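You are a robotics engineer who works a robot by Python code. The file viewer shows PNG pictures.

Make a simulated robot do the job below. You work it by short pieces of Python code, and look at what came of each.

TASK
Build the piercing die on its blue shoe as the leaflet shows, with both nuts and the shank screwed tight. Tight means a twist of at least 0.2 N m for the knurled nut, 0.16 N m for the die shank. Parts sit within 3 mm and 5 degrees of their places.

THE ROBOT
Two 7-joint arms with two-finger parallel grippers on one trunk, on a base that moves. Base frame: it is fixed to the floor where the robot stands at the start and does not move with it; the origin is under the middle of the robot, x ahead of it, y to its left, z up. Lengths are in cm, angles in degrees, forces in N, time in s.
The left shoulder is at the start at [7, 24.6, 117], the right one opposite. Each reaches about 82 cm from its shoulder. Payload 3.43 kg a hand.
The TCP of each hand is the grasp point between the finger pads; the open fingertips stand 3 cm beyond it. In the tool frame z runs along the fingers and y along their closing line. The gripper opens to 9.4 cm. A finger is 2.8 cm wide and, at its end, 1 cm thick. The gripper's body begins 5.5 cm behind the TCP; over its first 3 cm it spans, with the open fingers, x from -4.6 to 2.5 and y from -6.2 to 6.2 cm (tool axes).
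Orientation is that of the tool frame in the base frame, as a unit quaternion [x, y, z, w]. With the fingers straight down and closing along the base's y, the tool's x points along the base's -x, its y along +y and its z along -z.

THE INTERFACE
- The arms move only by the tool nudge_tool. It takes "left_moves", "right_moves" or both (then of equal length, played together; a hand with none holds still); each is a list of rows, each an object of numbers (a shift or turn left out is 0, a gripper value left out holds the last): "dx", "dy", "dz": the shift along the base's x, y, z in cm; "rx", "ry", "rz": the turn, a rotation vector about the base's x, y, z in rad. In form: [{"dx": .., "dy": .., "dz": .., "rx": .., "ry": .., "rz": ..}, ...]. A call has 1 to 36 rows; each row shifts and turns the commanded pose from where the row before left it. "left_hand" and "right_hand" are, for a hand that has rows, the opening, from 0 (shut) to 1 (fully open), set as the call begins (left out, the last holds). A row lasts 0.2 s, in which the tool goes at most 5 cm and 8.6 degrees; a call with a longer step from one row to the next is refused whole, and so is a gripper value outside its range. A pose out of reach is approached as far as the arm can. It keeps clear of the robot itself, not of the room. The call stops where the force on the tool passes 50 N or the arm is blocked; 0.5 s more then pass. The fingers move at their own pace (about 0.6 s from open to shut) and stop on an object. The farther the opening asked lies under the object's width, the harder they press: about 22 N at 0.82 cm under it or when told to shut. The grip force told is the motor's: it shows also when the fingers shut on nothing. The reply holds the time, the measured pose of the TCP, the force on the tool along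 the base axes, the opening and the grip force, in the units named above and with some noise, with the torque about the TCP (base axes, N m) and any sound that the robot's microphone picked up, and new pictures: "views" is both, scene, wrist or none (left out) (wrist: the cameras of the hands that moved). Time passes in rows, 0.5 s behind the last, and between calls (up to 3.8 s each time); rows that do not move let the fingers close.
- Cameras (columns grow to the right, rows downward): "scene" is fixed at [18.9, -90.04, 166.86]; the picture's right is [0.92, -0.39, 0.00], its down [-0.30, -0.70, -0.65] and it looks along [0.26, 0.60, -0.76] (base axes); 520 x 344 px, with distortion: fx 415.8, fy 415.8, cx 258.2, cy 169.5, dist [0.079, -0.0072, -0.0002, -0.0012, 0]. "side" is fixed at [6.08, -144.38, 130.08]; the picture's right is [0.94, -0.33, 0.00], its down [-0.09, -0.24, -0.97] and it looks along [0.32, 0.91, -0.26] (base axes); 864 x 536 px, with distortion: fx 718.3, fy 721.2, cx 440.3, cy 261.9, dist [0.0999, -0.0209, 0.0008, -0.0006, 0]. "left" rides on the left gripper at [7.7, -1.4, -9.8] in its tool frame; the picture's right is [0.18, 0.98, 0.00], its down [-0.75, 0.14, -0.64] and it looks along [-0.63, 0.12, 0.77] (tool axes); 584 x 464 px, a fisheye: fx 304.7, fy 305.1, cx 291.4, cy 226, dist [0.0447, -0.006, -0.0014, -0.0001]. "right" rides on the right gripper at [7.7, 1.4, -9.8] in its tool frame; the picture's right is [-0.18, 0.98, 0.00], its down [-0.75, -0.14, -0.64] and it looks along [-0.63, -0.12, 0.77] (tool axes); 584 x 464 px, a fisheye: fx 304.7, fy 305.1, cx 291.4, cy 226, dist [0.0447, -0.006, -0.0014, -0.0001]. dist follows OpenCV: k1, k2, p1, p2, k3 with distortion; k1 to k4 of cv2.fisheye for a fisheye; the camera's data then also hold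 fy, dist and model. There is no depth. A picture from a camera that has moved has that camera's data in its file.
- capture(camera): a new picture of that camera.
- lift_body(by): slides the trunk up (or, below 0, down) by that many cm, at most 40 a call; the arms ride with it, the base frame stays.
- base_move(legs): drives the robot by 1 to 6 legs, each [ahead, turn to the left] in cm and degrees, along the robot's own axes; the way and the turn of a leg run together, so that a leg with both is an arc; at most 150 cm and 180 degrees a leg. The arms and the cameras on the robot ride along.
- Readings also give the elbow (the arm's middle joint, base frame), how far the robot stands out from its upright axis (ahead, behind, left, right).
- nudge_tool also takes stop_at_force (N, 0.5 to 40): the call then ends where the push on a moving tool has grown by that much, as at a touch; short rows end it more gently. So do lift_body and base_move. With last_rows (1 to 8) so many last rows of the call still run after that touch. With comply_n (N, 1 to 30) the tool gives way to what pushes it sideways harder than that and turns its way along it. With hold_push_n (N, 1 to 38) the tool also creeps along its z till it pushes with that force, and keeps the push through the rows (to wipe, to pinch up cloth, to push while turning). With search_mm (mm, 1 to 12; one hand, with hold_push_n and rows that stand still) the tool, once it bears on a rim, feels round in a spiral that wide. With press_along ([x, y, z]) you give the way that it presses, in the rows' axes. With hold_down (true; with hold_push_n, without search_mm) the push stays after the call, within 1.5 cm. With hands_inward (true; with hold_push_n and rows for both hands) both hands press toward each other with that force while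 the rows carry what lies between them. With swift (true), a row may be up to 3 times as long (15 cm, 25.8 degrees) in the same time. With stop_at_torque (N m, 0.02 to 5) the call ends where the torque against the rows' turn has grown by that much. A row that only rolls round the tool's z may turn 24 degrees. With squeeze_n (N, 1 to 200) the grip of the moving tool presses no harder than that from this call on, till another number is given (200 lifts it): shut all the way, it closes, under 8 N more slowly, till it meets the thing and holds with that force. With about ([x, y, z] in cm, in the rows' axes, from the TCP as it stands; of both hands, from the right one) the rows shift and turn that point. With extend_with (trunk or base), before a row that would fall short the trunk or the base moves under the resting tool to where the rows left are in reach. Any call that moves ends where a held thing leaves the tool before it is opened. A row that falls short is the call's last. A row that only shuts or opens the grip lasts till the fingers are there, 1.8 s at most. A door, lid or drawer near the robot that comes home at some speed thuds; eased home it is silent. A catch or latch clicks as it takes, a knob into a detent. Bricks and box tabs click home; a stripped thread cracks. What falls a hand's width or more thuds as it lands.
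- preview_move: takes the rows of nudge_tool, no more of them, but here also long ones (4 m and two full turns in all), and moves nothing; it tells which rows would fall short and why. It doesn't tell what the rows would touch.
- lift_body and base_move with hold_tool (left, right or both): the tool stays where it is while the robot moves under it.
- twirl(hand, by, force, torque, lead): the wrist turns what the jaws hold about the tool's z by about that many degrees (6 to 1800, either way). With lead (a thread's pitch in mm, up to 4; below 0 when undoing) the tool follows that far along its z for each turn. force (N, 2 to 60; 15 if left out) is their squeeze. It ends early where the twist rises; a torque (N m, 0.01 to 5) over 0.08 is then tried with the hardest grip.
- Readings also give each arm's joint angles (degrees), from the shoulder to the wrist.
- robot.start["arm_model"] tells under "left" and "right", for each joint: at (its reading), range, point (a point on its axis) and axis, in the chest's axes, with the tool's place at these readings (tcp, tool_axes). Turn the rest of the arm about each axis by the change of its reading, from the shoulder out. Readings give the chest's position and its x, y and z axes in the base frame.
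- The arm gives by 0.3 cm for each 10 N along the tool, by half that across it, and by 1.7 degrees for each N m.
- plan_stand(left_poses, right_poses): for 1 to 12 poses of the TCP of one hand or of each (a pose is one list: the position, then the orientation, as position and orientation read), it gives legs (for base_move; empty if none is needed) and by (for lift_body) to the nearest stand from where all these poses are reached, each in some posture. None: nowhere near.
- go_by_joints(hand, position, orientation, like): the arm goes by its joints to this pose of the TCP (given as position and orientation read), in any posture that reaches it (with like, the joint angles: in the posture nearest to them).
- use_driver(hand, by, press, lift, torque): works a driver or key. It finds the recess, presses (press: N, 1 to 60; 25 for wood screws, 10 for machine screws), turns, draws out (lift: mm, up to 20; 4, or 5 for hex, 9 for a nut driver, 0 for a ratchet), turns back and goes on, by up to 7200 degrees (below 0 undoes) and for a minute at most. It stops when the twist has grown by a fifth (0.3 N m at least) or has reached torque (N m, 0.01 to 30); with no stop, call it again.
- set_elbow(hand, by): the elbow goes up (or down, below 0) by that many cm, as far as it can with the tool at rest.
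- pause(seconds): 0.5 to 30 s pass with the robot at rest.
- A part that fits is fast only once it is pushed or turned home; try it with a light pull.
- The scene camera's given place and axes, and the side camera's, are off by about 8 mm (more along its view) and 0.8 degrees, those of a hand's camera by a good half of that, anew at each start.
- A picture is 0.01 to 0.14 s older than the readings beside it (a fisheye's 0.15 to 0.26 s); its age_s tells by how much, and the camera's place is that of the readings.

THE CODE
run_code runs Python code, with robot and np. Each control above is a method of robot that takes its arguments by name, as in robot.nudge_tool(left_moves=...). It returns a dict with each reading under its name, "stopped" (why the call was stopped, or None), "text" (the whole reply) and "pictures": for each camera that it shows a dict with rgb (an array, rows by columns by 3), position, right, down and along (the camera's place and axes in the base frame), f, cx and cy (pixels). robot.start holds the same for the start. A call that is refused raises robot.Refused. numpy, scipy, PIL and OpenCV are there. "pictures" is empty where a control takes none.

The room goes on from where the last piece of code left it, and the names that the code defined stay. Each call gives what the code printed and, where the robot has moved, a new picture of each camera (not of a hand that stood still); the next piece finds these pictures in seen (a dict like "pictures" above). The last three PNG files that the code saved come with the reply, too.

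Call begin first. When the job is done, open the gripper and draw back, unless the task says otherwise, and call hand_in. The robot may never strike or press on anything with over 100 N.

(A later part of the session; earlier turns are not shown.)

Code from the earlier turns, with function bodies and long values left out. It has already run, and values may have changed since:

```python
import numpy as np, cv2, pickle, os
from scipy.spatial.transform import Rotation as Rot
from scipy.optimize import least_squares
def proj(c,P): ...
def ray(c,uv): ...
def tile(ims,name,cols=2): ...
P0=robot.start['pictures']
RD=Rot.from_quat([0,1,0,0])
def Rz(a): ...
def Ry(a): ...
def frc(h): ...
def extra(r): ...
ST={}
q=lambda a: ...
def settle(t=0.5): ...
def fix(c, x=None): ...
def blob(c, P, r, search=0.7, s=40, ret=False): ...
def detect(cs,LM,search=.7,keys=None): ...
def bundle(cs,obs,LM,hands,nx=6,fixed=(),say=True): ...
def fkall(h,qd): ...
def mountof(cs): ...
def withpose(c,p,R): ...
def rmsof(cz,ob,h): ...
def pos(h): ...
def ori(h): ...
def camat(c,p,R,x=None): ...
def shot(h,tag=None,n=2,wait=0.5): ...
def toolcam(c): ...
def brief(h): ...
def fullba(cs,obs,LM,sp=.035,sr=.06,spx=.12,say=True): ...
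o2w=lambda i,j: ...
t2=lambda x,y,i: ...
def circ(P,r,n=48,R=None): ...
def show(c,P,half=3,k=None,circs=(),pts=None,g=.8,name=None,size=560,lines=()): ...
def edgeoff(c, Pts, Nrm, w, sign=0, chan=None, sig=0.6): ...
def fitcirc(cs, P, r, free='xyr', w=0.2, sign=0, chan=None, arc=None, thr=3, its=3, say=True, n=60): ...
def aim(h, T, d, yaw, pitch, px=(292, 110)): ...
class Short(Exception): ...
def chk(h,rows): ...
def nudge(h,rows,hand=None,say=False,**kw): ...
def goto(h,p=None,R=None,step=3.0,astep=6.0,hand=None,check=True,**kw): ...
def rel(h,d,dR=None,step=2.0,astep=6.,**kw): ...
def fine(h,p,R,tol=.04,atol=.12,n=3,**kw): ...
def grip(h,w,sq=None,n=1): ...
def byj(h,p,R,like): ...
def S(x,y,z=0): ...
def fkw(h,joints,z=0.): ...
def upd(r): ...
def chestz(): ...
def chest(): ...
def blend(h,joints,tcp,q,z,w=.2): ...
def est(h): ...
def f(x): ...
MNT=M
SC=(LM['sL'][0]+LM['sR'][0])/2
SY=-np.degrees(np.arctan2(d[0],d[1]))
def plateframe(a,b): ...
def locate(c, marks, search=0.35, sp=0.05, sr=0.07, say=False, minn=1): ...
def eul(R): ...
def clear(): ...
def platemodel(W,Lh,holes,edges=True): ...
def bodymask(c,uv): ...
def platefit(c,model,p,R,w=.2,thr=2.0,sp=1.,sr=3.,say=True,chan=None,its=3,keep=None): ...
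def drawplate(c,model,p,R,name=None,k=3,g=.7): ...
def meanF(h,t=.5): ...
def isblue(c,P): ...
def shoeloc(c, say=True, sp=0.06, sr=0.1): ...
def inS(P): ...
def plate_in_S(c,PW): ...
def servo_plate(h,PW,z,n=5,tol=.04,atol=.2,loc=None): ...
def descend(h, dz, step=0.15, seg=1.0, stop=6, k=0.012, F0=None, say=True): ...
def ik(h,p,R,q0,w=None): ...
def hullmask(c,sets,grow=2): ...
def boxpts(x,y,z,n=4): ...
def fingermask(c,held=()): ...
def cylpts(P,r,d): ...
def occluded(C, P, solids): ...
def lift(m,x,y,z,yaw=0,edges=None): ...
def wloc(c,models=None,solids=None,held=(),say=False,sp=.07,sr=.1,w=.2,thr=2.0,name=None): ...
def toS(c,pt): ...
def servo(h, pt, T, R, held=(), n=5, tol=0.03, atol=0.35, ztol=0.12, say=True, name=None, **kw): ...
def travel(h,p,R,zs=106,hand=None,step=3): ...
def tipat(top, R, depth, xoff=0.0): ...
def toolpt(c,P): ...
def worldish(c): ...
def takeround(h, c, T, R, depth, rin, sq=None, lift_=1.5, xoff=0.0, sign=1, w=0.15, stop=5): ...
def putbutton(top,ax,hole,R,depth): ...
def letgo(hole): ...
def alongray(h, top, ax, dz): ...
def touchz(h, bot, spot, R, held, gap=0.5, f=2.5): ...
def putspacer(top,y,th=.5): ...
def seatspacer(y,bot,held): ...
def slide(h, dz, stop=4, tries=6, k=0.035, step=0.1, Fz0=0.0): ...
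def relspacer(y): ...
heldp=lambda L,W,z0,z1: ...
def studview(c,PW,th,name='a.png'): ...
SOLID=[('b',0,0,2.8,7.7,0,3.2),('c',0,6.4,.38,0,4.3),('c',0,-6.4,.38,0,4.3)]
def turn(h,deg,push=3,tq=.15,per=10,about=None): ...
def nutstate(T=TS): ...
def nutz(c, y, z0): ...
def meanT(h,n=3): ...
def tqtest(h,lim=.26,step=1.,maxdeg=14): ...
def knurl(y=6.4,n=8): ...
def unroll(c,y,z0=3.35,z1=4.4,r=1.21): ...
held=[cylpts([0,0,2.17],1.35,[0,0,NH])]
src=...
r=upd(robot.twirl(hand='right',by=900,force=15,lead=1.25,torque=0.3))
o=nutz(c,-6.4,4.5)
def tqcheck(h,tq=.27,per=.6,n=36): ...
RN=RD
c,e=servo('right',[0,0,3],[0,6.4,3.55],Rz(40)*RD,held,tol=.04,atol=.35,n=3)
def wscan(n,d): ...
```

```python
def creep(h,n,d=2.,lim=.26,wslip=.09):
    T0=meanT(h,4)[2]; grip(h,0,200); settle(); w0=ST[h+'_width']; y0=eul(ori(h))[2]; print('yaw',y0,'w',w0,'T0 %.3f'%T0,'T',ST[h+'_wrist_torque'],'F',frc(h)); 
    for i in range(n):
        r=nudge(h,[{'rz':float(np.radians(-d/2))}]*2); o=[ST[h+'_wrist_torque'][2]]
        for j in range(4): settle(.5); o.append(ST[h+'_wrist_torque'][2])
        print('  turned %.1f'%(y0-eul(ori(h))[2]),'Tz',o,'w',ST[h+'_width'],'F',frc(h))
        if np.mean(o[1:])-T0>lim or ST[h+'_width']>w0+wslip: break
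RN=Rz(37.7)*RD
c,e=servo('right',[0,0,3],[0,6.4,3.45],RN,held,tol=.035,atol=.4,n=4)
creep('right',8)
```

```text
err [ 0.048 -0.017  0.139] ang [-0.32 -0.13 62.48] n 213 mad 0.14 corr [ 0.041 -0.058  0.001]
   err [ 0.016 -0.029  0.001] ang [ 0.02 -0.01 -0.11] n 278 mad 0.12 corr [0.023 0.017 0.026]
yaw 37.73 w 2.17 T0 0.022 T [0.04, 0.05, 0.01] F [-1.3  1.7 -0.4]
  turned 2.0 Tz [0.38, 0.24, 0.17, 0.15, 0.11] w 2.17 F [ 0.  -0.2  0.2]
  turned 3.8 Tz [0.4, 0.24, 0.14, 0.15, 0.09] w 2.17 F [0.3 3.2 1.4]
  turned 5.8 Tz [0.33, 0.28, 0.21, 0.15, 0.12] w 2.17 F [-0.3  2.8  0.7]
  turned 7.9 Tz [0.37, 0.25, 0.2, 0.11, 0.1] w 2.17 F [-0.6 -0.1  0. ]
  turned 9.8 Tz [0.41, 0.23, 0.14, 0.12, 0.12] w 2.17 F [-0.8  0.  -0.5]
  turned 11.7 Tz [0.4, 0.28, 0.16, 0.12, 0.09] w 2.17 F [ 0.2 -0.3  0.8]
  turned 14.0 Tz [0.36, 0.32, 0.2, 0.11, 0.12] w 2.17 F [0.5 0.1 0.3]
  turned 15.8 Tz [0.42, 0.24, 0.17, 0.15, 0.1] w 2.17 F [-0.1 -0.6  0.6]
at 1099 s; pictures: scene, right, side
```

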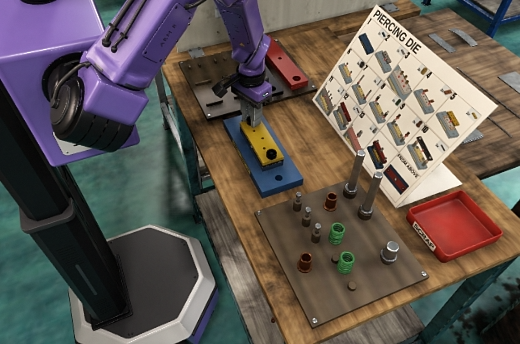

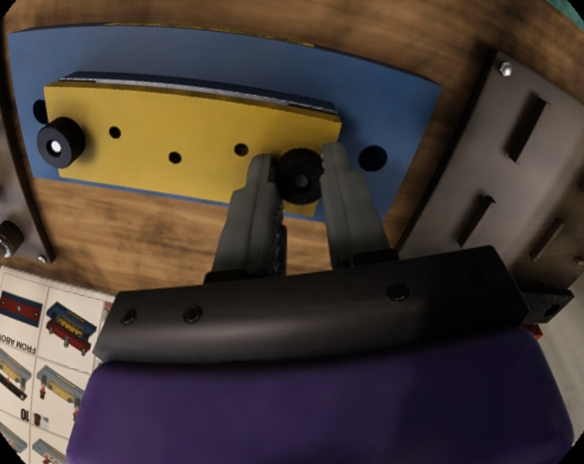

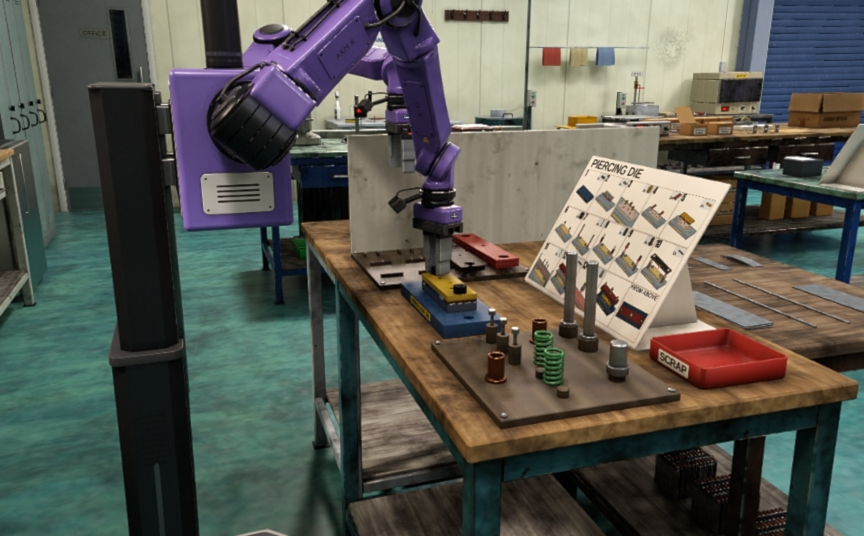

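```python
grip('right',3.4); rel('right',[0,0,3],step=1)
RN=Rz(32.4)*RD
goto('right',S(0,-6.4,9.5),RN); goto('right',S(0,-6.4,8.2),RN,step=1)
c,e=servo('right',[0,0,3],[0,-6.4,5.0],RN,held,tol=.06,atol=.4,n=2,say=False)
rel('right',[0,0,-1.5],step=.5,stop_at_force=4)
c,e=servo('right',[0,0,3],[0,-6.4,3.48],RN,held,tol=.04,atol=.4,n=4)
creep('right',2)
grip('right',3.4); rel('right',[0,0,6],step=1.5); brief('right')
c=wloc(shot('right'),say=True); o=nutz(c,-6.4,4.5); o=nutz(c,6.4,4.5)
```

```text
err [ 0.    -0.013 -0.013] ang [ 0.12 -0.09  0.16] n 207 mad 0.15 corr [0.008 0.009 0.152]
yaw 32.26 w 2.16 T0 0.003 T [0.02, 0.01, 0.02] F [-0.1 -0.4  0.1]
  turned 1.7 Tz [0.33, 0.22, 0.13, 0.13, 0.11] w 2.16 F [ 1.  -0.2  0.9]
  turned 3.7 Tz [0.33, 0.2, 0.12, 0.1, 0.06] w 2.16 F [0.8 0.7 0.4]
right p [ 50.343 -28.368  99.901] e [ 0.12 -0.13 28.08] F [-0.6  0.   0.3] T [0.0, -0.02, 0.01] w 3.39 g 0.0 J [151.2, 14.6, 17.1, 123.8, -24.9, -42.6, 22.0] elb z 144.45 ch 120.81
   wloc n 283 mad px 0.13 corr [ 0.02   0.038  0.139 -0.051 -0.025  0.054] sd [0.012 0.011 0.011]
   nut top [array([ 0.004, -6.41 ,  4.416]), array([-0.004, -6.39 ,  4.488])]
   nut top [array([0.025, 6.389, 4.499]), array([-0.023,  6.411,  4.489])]
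at 1118 s; pictures: scene, right, side
```

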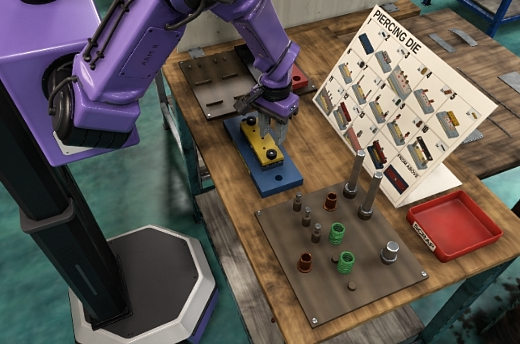

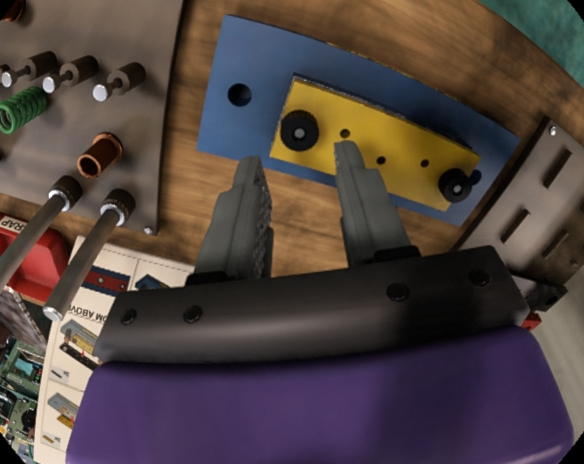

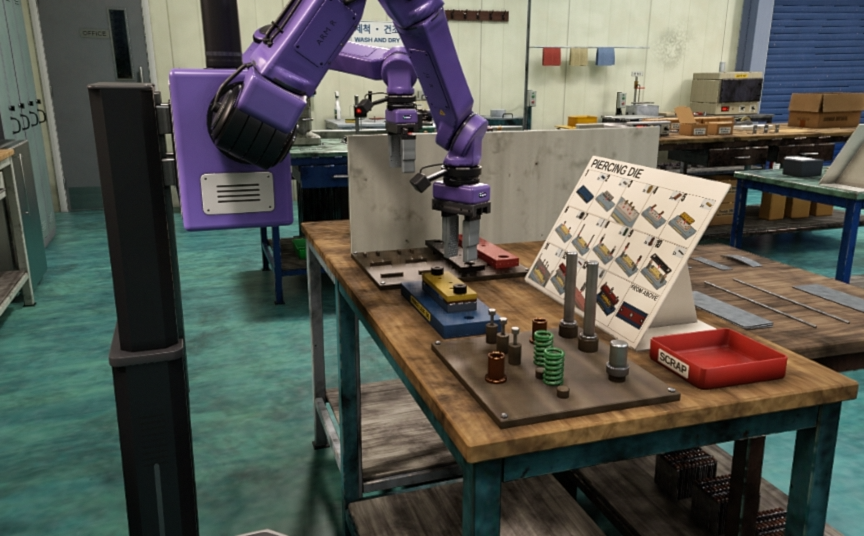

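```python
PV=[]
travel('right',[56,-42,108],RD,zs=108,hand=3.0/9.4); brief('right')
for p,R in (([56,-46.2,104.5],RD),([64.3,-46.2,106],RD),([64.3,-43,106],Rz(90)*RD),([64.3,-49.5,106],Rz(-60)*RD),([64.3,-49.5,106],RD),([64.3,-43,106],RD)):
    if p[0]>60 and pos('right')[2]<105.5: rel('right',[0,0,1.5])
    fine('right',p,R); PV.append(shot('right'))
brief('right')
tile([show(c,[64.3,-46.2,93],9,size=600,g=.7) for c in PV],'a.png',3)
```

```text
right p [ 56.017 -42.051 108.142] e [-0.22  0.2   0.26] F [-1.1  0.  -0.5] T [0.03, -0.01, 0.0] w 2.97 g 0.0 J [160.2, 24.1, 1.6, 109.1, -12.3, -63.3, 28.5] elb z 144.92 ch 120.88
right p [ 64.303 -42.966 105.964] e [ 0.12 -0.19  0.23] F [-0.3  0.2  0.3] T [0.03, 0.03, 0.0] w 2.97 g 0.1 J [143.0, 23.0, 7.3, 88.1, -8.5, -67.6, 25.5] elb z 140.55 ch 120.89
at 1150 s; pictures: scene, right, side
```

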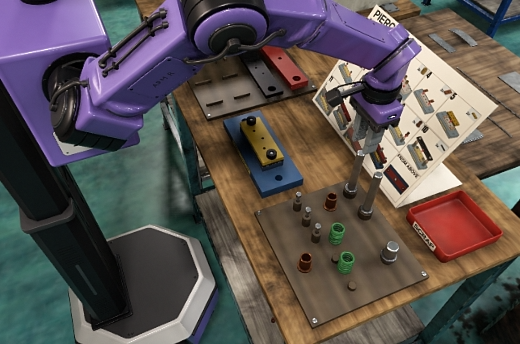

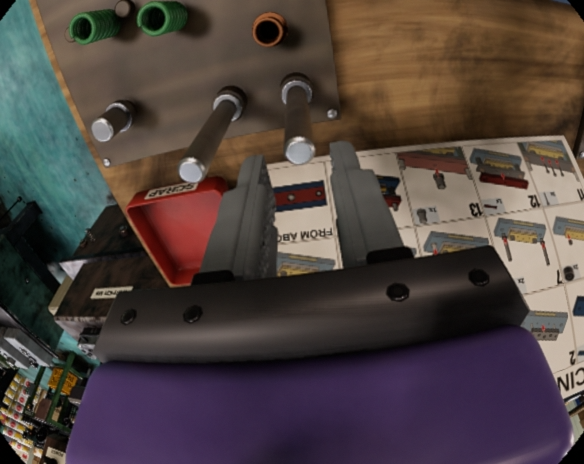

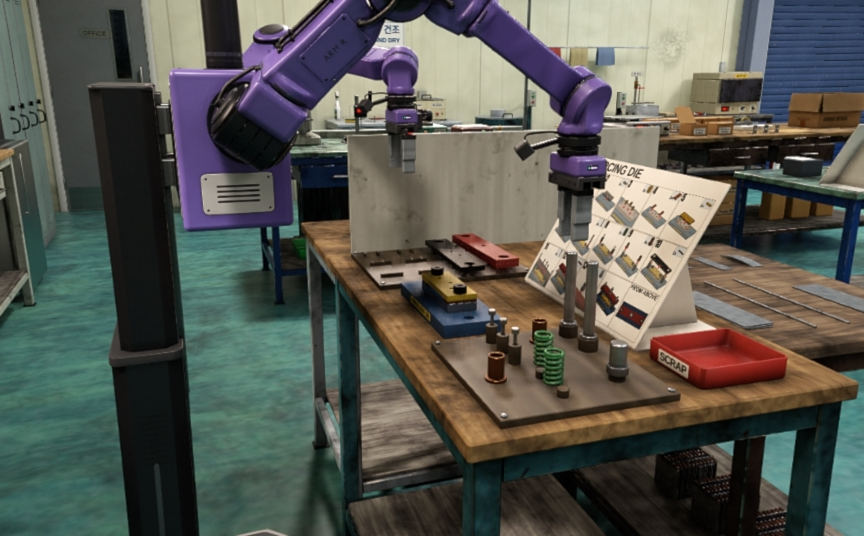

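```python
lib13=r'''
def fitcyl(cs,A,B,r,free='abcdr',w=.2,thr=2.,say=True,n=24,pri=(.3,.3),mask=None):
    # cylinder from A to B (about upright); fits the x,y of both ends and r from the outline
    x=np.array([A[0],A[1],B[0],B[1],r],float); x0=x.copy(); ix=['abcdr'.index(k) for k in free]; t=np.linspace(0,1,n)[:,None]
    ends=lambda x:(np.array([x[0],x[1],A[2]]),np.array([x[2],x[3],B[2]]))
    for it in range(3):
        a,b=ends(x); d=(b-a)/np.linalg.norm(b-a); data=[]
        for c in cs:
            v=a-c['position']; v-=d*np.dot(v,d); D=np.linalg.norm(v); v/=D; u=np.cross(d,v); s=x[4]/D
            for sg in (1,-1):
                N=sg*u*np.sqrt(1-s*s)-v*s; P=a+t*(b-a)+N*x[4]; off,st=edgeoff(c,P,np.tile(N,(n,1)),w*(1,.7,.5)[it])
                uv=proj(c,P+off[:,None]*N); m=(st>thr)&bodymask(c,uv)
                if mask is not None:
                    fm=mask(c); ui=np.clip(np.round(uv).astype(int),0,[583,463]); m&=fm[ui[:,1],ui[:,0]]==0
                data.append((c['position'],ray(c,uv[m]),sg))
        def f(y):
            z=x.copy(); z[ix]=y; a,b=ends(z); d=(b-a)/np.linalg.norm(b-a); o=[]
            for C,v,sg in data:
                nn=np.cross(v,d); nn/=np.linalg.norm(nn,axis=1)[:,None]; o.append(np.abs(nn@(a-C))-z[4])
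            return np.r_[np.concatenate(o)/.02,(z[:2]-x0[:2])/pri[0],(z[2:4]-x0[2:4])/pri[1]]
        o=least_squares(f,x[ix],loss='cauchy'); x[ix]=o.x
    a,b=ends(x)
    if say: print('   cyl',a,b,'r %.3f'%x[4],'n',len(o.fun)-4,'mad %.3f'%(np.median(np.abs(o.fun[:-4]))*.02))
    return a,b,x[4]
'''
open('lib13.py','w').write(lib13); exec(lib13)
PIL={}
for k,y in (('pil1',-42.97),('pil2',-49.47)):
    a,b,r_=fitcyl(PV[:4] if k=='pil1' else [PV[i] for i in (1,2,3,4,5)],[64.3,y,90],[64.3,y,99.5],.88,mask=fingermask)
    x=fitcirc(PV,[b[0],b[1],100.6],.72,'xyzr',.15,0,thr=2); PIL[k]=(a,b,r_,x)
    xc=fitcirc(PV,[a[0],a[1],88.8],1.4,'xyzr',.2,-1,thr=2,arc=[(30,130),(230,330)])
ims=[show(PV[i],[64.3,-42.97,88.5],3,circs=[([64.3,-42.97,88.8],1.4),([64.3,-42.97,86.22],1.55)],size=560,g=.6) for i in (0,2,5)]+[show(PV[i],PIL['pil1'][3][:3],2,circs=[(PIL['pil1'][3][:3],PIL['pil1'][3][3])],size=560,g=.6) for i in (0,2,5)]
tile(ims,'p1.png',3)
```

```text
cyl [ 64.281 -43.029  90.   ] [ 64.303 -42.959  99.5  ] r 0.902 n 115 mad 0.020
   circle [ 64.188 -42.995 100.954   0.691] n 271 mad 0.024
   circle [ 64.286 -43.007  88.803   1.364] n 150 mad 0.019
   cyl [ 64.225 -49.472  90.   ] [ 64.217 -49.477  99.5  ] r 0.874 n 237 mad 0.013
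   circle [ 64.233 -49.487 100.774   0.722] n 276 mad 0.025
   circle [ 64.255 -49.481  88.797   1.343] n 157 mad 0.022
at 1150 s; pictures: p1.png
```

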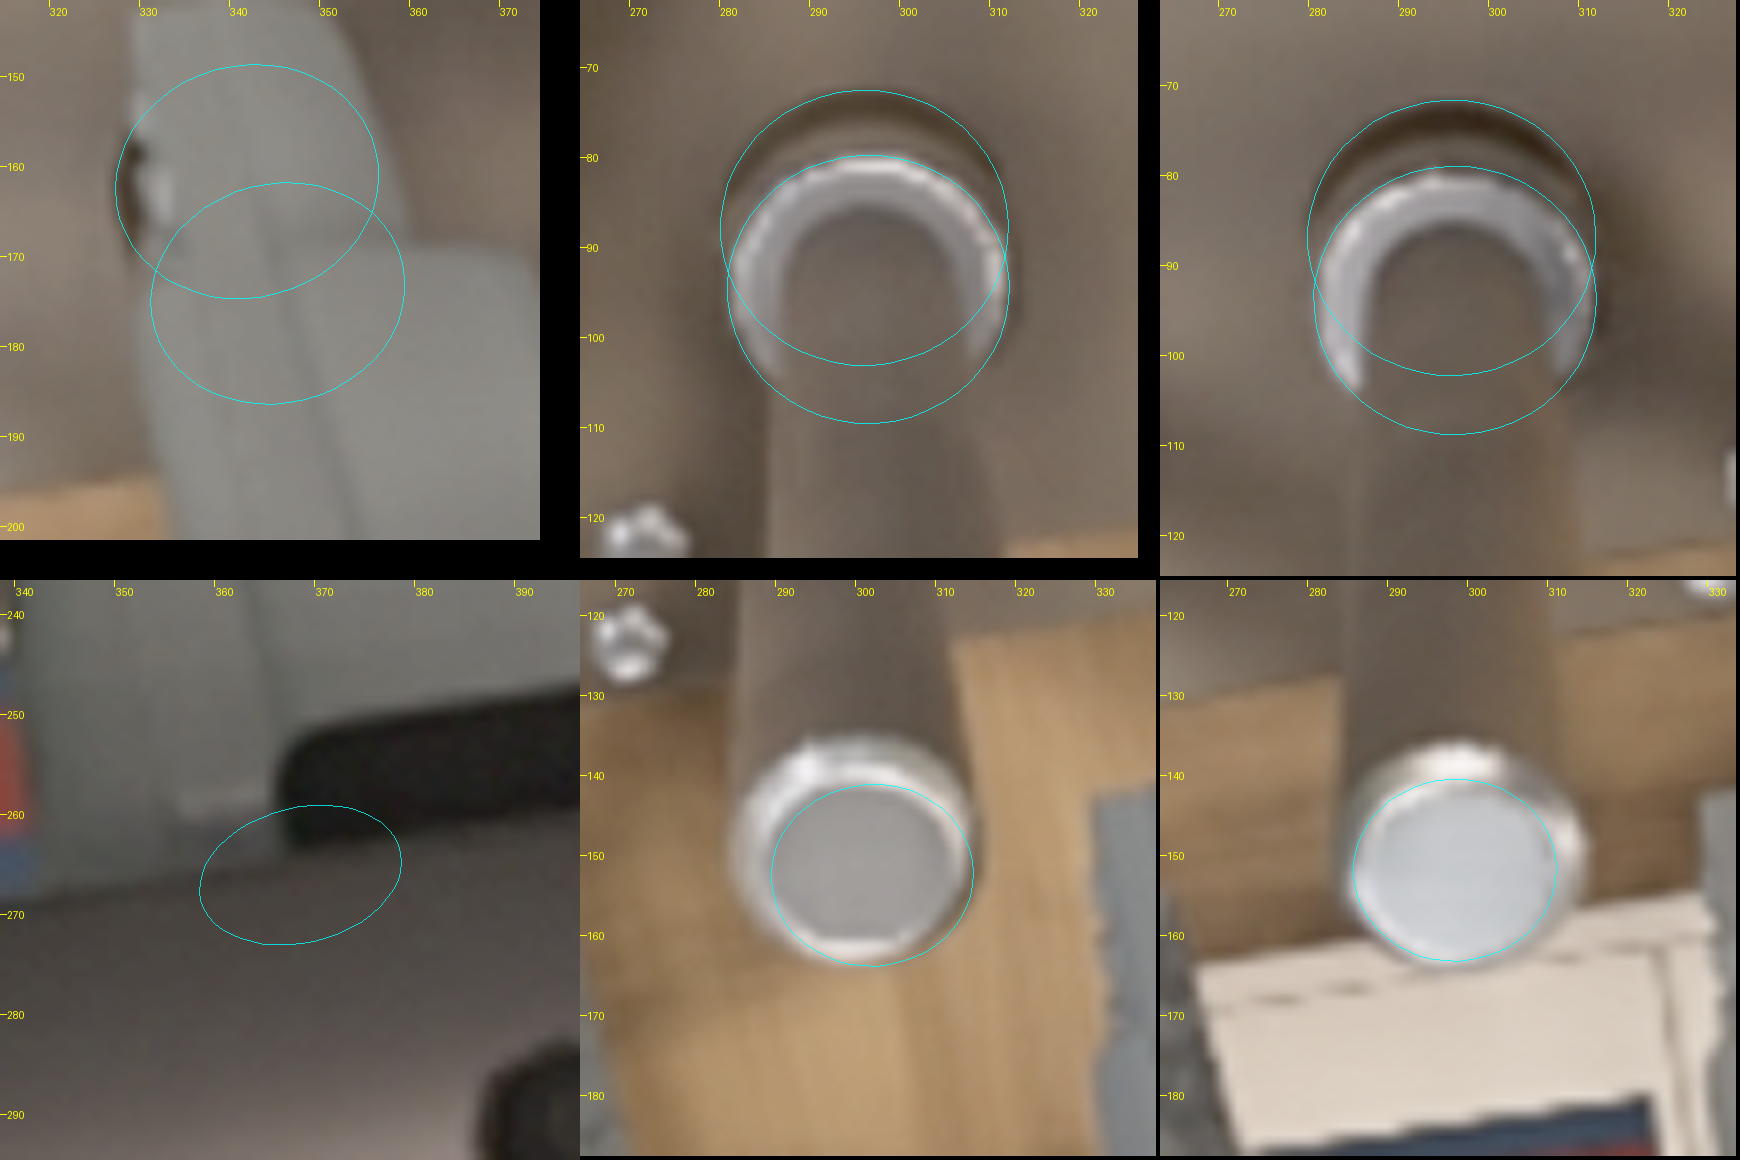

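```python
def aim(h,T,d,yaw,pitch,px=(292,110)):
    R=Rz(yaw)*Ry(-pitch)*RD; c=toolcam(dict(P0[h],cam=h)); v=ray(c,px)
    return np.asarray(T,float)-R.apply(c['position']+v*d),R
pS,RS=aim('left',S(0,11,2.5),27,270,40,(300,100)); print(pS,pS+RS.apply(MNT['left'][0]),pS+RS.apply([0,0,3]))
goto('left',[52,6,108],Rz(120)*RD,hand=1); goto('left',[51,4,106],Rz(240)*RD); goto('left',pS+[0,0,5],RS); goto('left',pS,RS,step=1.5); brief('left'); print(clear())
PL=np.array([64.28,-43.0,100.75])
r=goto('right',tipat(PL,RD,4.5),RD,step=.7,stop_at_force=4); assert not r['stopped']
fine('right',tipat(PL,RD,4.5),RD,n=2); brief('right')
c=shot('right'); a,b,r_=fitcyl([c],[64.28,-43,90],[64.28,-43,96],.89,'bd',mask=fingermask)
cL=shot('left'); 
show(c,PL-[0,0,5],5,name='p2.png',size=700,g=.6,circs=[(PL,.7),([64.28,-43,88.8],1.35)])
```

```text
[ 49.889  -0.945 102.437] [ 48.235  11.421 105.064] [ 49.889  -2.874 100.138]
left p [ 49.899  -0.961 102.303] e [  0.03 -39.84 -89.82] F [-0.2 -0.2  0.8] T [-0.01, 0.0, -0.01] w 9.41 g 0.0 J [105.8, 60.7, 65.9, 124.8, 102.6, 50.9, 125.7] elb z 124.21 ch 120.89
10.5
right p [ 64.286 -43.089  99.201] e [-0.19  0.07 -0.07] F [ 0.2 -0.1 -1.1] T [-0.01, 0.0, -0.05] w 2.97 g 0.0 J [135.0, 23.2, 7.4, 88.2, -13.3, -58.4, 24.0] elb z 137.78 ch 120.9
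   cyl [ 64.28  -43.009  90.   ] [ 64.28  -43.006  96.   ] r 0.890 n 47 mad 0.012
at 1169 s; pictures: scene, right, left, side, p2.png
```

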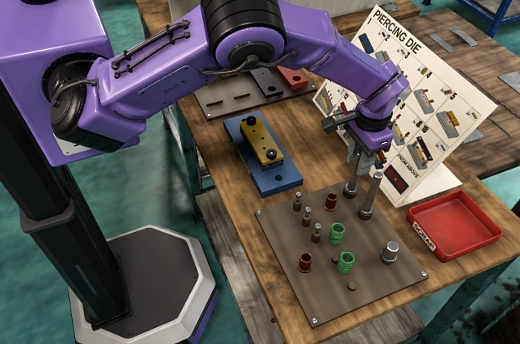

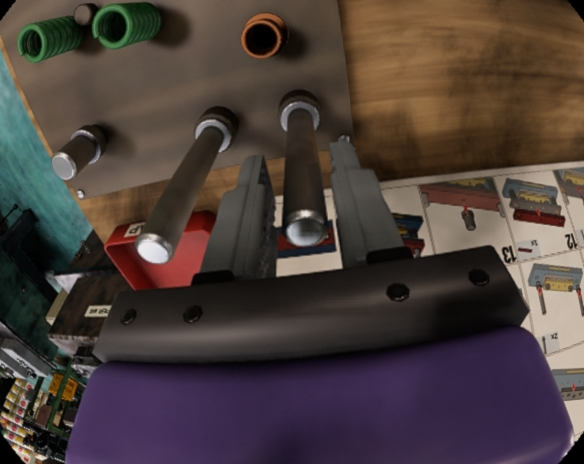

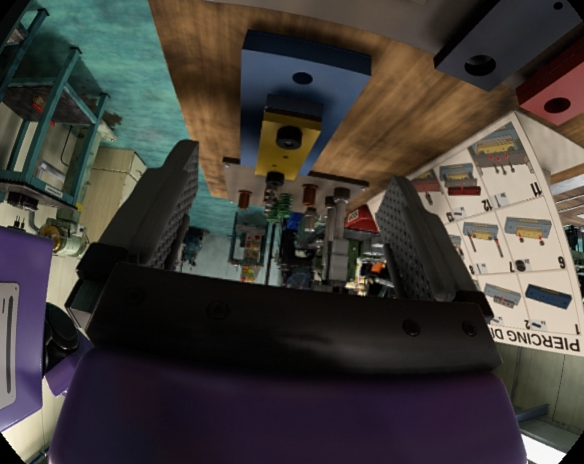

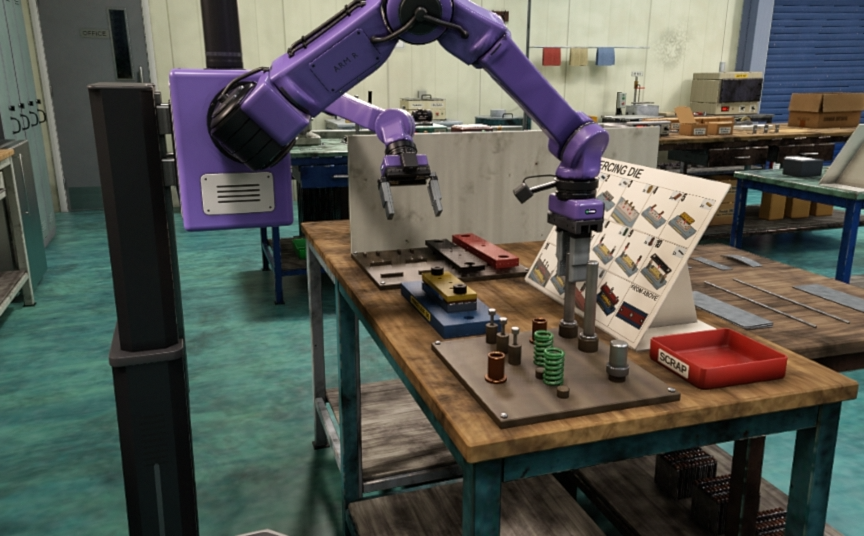

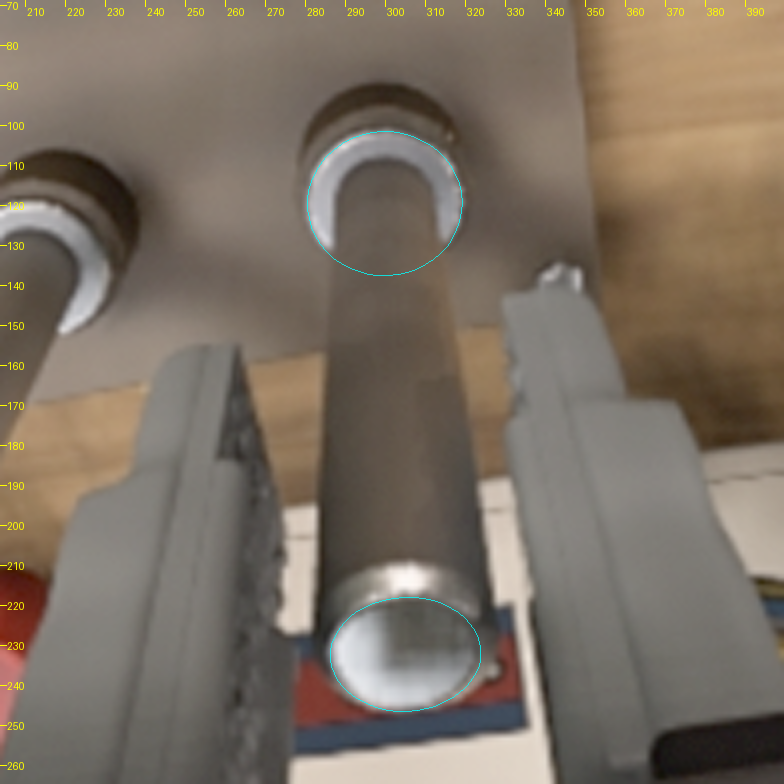

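```python
upd(robot.set_elbow(hand='left',by=5)); rel('left',[0,3,-1]); print(clear())
rel('right',[0,.08,0]); settle(); pg,Rg=est('right'); print(pg)
grip('right',0,200); brief('right')
r=rel('right',[0,0,4],step=.3,stop_at_force=12); print(meanF('right')); brief('right')
foot=Rg.inv().apply(np.array([64.28,-43.0,86.25])-pg); foot[1]=0; print(foot)
c=shot('right'); tc=toolcam(c)
goto('right',[62,-38,108],None,step=1.5)
RP=Rz(SY)*RD
goto('right',S(0,11,108-SC[2]),RP); goto('right',S(0,11,2)-RP.apply(foot),RP,step=1); brief('right')
cR=shot('right'); cL=shot('left')
tile([show(cL,S(0,11,5),7,size=900,g=.6).rotate(180),show(cR,S(0,11,3),5,size=900,g=.6)],'p3.png',2)
```

```text
10.9
[ 64.206 -42.968  99.172]
right p [ 64.238 -42.991  99.221] e [ 0.22 -0.11 -0.02] F [ 0.1 -0.5  0.3] T [-0.1, 0.05, 0.03] w 1.76 g 22.7 J [135.2, 23.4, 7.5, 88.4, -13.2, -58.2, 23.8] elb z 137.85 ch 120.86
[-0.5 -0.3 -3.2]
right p [ 64.301 -43.047 103.319] e [ 0.28 -0.18 -0.07] F [-0.5 -0.3 -3.2] T [0.03, -0.01, 0.05] w 1.76 g 22.7 J [140.2, 23.3, 7.2, 88.5, -10.3, -63.8, 24.8] elb z 139.87 ch 120.86
[-0.091  0.    12.922]
right p [ 50.358 -10.935 102.589] e [-0.2  -0.03 -0.53] F [ 0.   0.9 -3.2] T [0.01, 0.0, -0.02] w 1.76 g 22.0 J [151.5, -11.7, 33.3, 108.0, 3.1, -49.5, 55.6] elb z 144.52 ch 120.86
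at 1184 s; pictures: scene, right, left, side, p3.png
```

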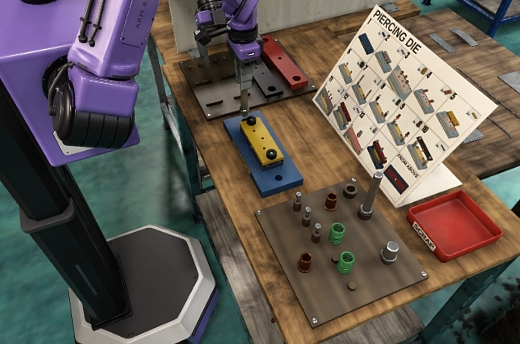

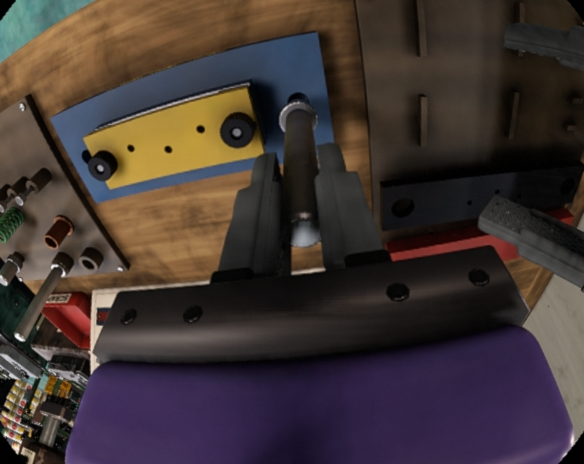

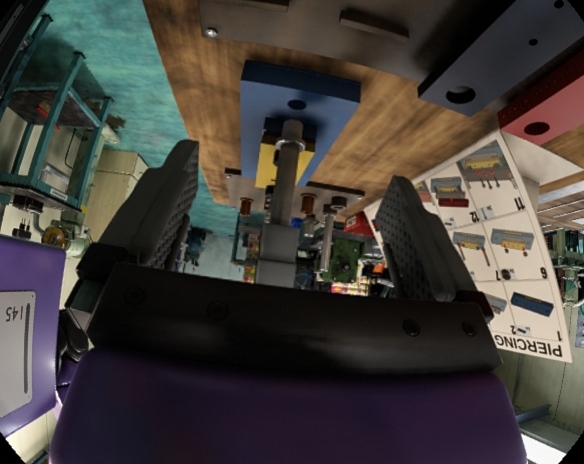

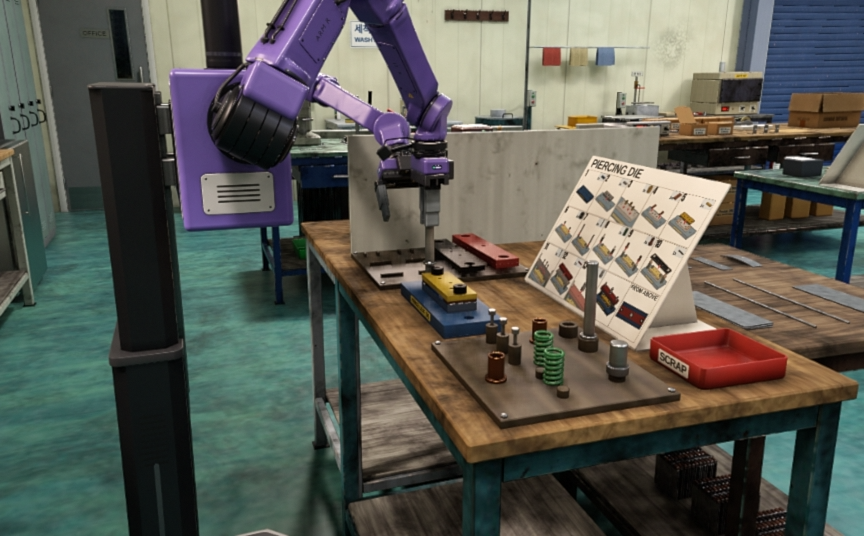

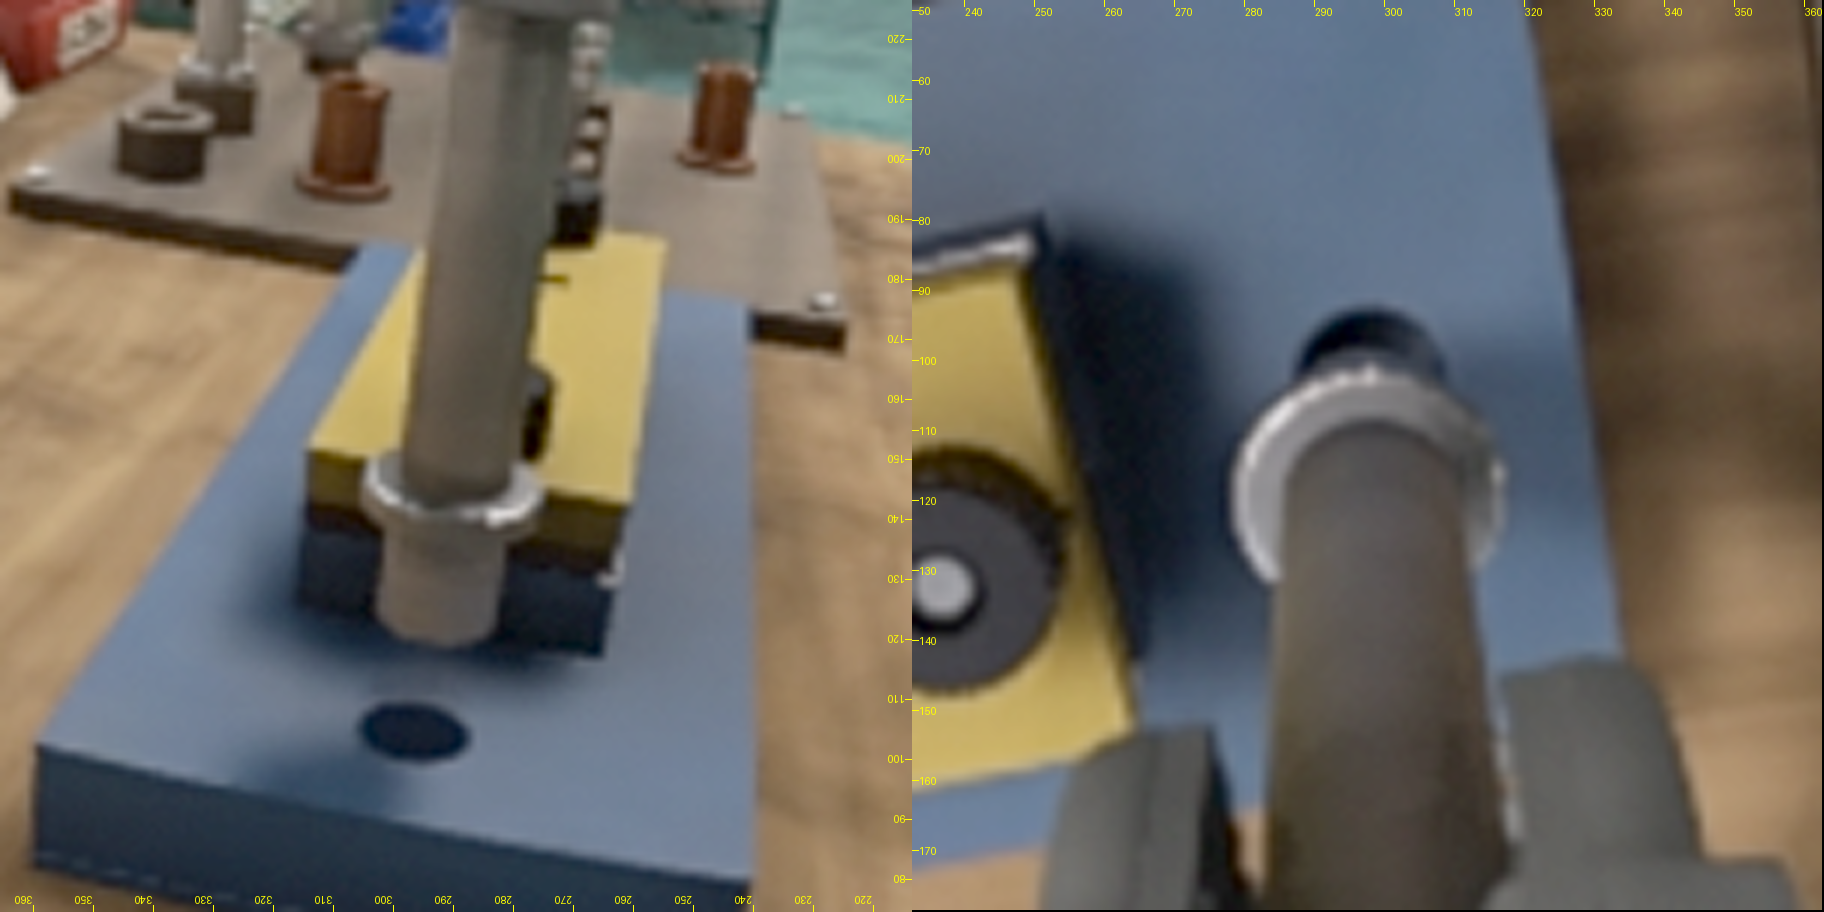

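```python
def pillarfit(y,foot,name='p3.png',useL=True):
    cR0=shot('right'); cL0=shot('left',wait=0)
    f=toS(cR0,foot); sol=SOLID+[('c',f[0],f[1],.95,f[2],f[2]+14.5),('c',f[0],f[1],1.4,f[2]+1.9,f[2]+2.6)]
    cR=wloc(cR0,solids=sol,say=True); cL=wloc(cL0,solids=sol,say=True)
    A=cR['p']+cR['R'].apply(foot-[0,0,3.2]); B=cR['p']+cR['R'].apply([foot[0]*.3,0,3.6])
    a,b,r_=fitcyl([cR,cL],A,B,.89,mask=fingermask,n=30)
    d=(a-b)/np.linalg.norm(a-b); F=a+d*3.2
    a2,b2,r2=fitcyl([cL],F+[0,0,.4],F+[0,0,1.3],.89,'acr',n=8,pri=(.1,.1))
    print('   foot',inS(F),'foot x from side',inS((a2+b2)/2)[0],'tilt',np.degrees(d[:2]))
    tile([show(cL,F+[0,0,2],5,size=800,g=.6,circs=[(F,.88),(F+[0,0,2.55],1.35),(S(0,y,0),.91)]).rotate(180),show(cR,F+[0,0,2],4,size=800,g=.6,circs=[(F,.88),(F+[0,0,2.55],1.35),(S(0,y,0),.91)])],name,2)
    return toolpt(cR,F),cR['R'].inv().apply(d),cR,cL
ft,ax,cR,cL=pillarfit(11,foot); print(ft,ax)
```

```text
wloc n 340 mad px 0.12 corr [-0.057 -0.035  0.071  0.086 -0.053  0.08 ] sd [0.015 0.011 0.018]
   wloc n 353 mad px 0.13 corr [ 0.004 -0.104  0.067  0.09  -0.214  0.066] sd [0.022 0.018 0.023]
   cyl [ 50.376 -10.953  92.919] [ 50.296 -10.939  99.04 ] r 0.881 n 90 mad 0.015
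   cyl [ 50.372 -10.961  90.119] [ 50.387 -10.961  91.019] r 0.916 n 16 mad 0.013
   foot [-0.065 10.962  2.144] foot x from side -0.10389218949010882 tilt [ 0.752 -0.135]
[-0.073 -0.005 12.921] [-0.012 -0.001  1.   ]
at 1185 s; pictures: scene, side, p3.png
```

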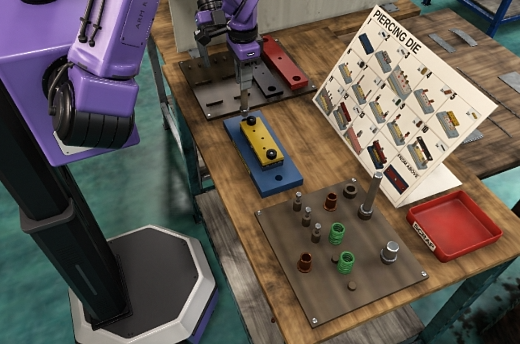

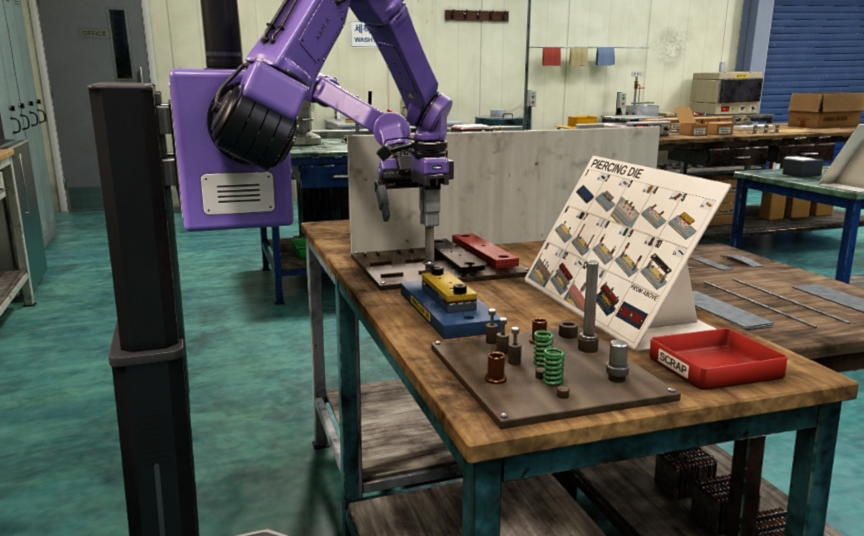

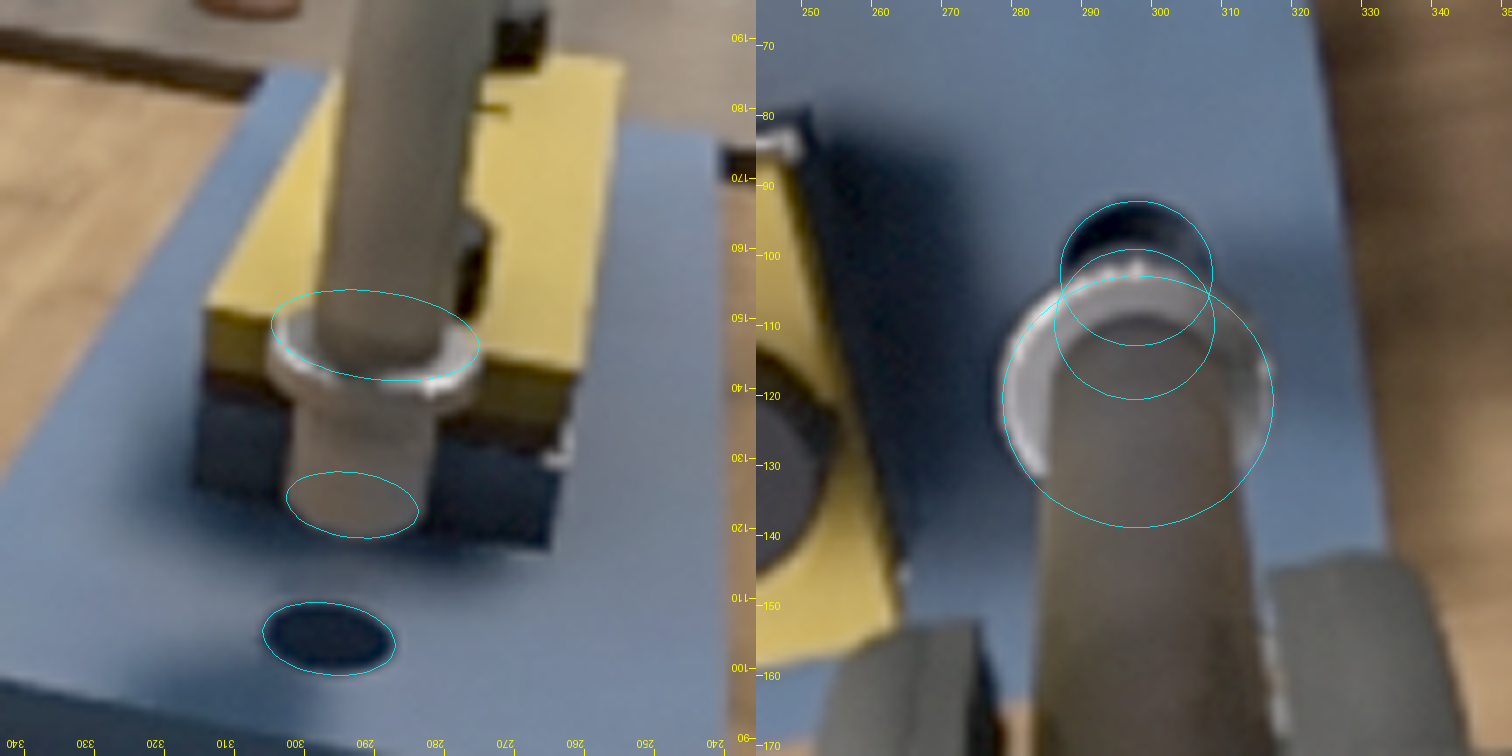

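```python
def upright(R,ax):
    # turn R so that the tool vector ax points straight down
    v=R.apply(ax); return Rot.from_rotvec(np.cross(v,[0,0,-1]))*R
ft=np.array([-.05,0,12.92]); ax=np.array([-.007,0,1.]); RP=upright(Rz(SY)*RD,ax)
held=[cylpts([0,0,-1.6],1.0,[0,0,12.2]),cylpts([0,0,10.4],1.45,[0,0,2.6])]
T=np.array([0,11,0.])
c,e=servo('right',ft,T+[0,0,.25],RP,held,tol=.035,atol=.35,n=6)
F0=meanF('right')
r=rel('right',[0,0,-(.25+e[2]+.7)],step=.07,stop_at_force=4); print(meanF('right')-F0,ST['right_wrist_torque'])
c=wloc(shot('right'),held=held); e=toS(c,ft)-T; print(e,eul(c['R']))
cL=wloc(shot('left'),solids=SOLID+[('c',0,11,1.4,0,14)]); show(cL,S(0,11,1.5),4,size=700,g=.6,circs=[(S(0,11,0),.91)]).rotate(180).save('p4.png')
```

```text
err [-0.098 -0.03   1.907] ang [0.05 0.45 0.03] n 324 mad 0.12 corr [-0.062 -0.036  0.083]
   err [0.019 0.054 0.002] ang [-0.13 -0.14 -0.01] n 314 mad 0.11 corr [-0.013  0.01   0.133]
   err [-0.023 -0.019  0.01 ] ang [-0.13 -0.15  0.  ] n 313 mad 0.11 corr [ 0.008 -0.035  0.094]
[-0.4  0.9 -0.1] [0.0, -0.01, -0.01]
[-0.002 -0.011 -0.682] [ 0.12  0.53 -0.39]
at 1194 s; pictures: scene, right, side, p4.png
```

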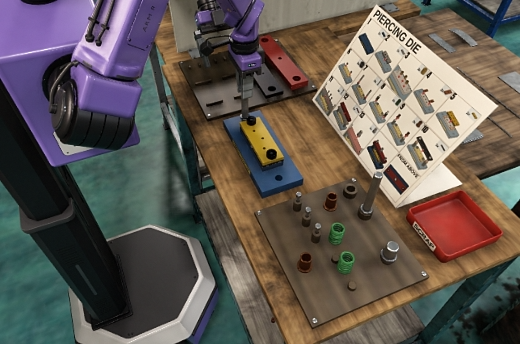

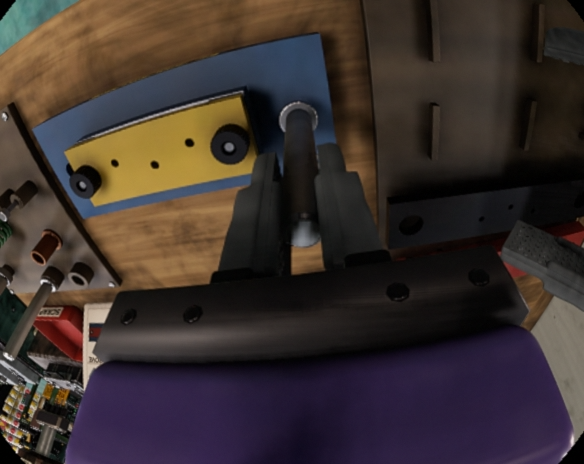

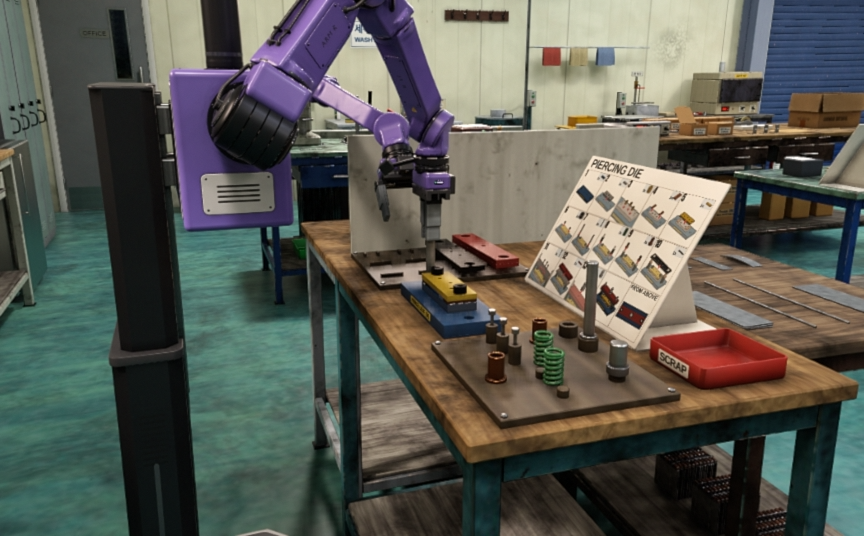

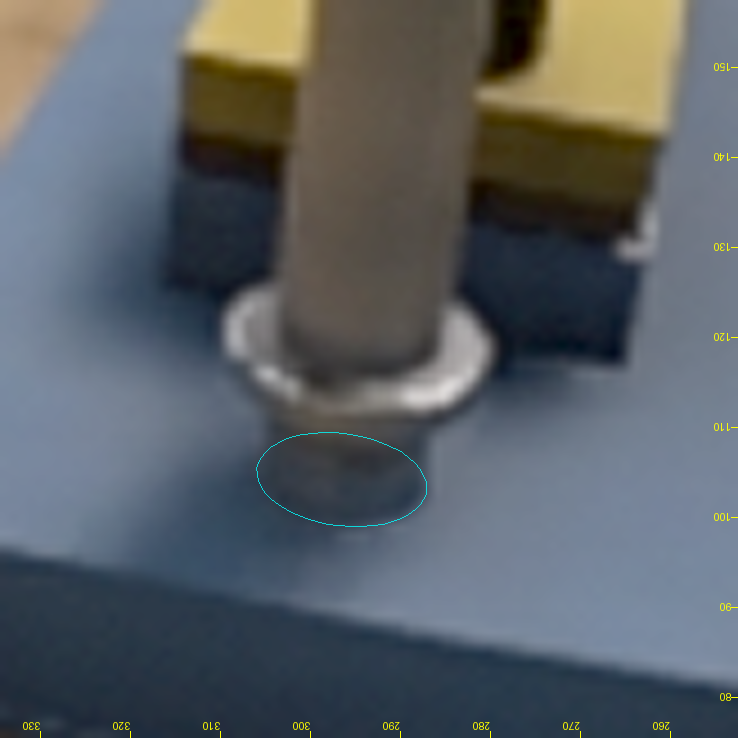

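```python
r=slide('right',1.7,stop=7,tries=3); print(meanF('right')-F0,ST['right_wrist_torque'])
c=wloc(shot('right'),held=held); e=toS(c,ft)-T; print(e,eul(c['R']))
cL=wloc(shot('left'),solids=SOLID+[('c',0,11,1.4,0,14)]); show(cL,S(0,11,1.5),4,size=700,g=.6,circs=[(S(0,11,0),1.35)]).rotate(180).save('p4.png')
```

```text
z 98.63 lat [0. 0.] F [-0.4 -0.1 -2.7] T [-0.01, 0.09, 0.0]
   >> heard: snap | stopped in row 8 (right hand): the force on the tool changed by as much as was asked; the commanded pose now lies on the row's line, as far along as the tool got
   z 98.46 lat [0. 0.] F [-2.7  0.4 -1.7] T [-0.03, -0.05, -0.02]
   >> stopped in row 6 (right hand): the force on the tool changed by as much as was asked; the commanded pose now lies on the row's line, as far along as the tool got
   z 98.45 lat [-0.08  0.  ] F [-0.5 -0.6 -3.3] T [0.05, -0.08, 0.0]
   >> stopped in row 5 (right hand): the force on the tool changed by as much as was asked; the commanded pose now lies on the row's line, as far along as the tool got
   z 98.44 lat [-0.042 -0.035] F [ 0.3 -0.1 -2.5] T [0.03, -0.09, -0.04]
[-0.1  2.8  0.7] [0.01, -0.07, 0.0]
[-0.108  0.001 -1.935] [ 0.15  0.42 -0.39]
at 1205 s; pictures: scene, right, side, p4.png
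```

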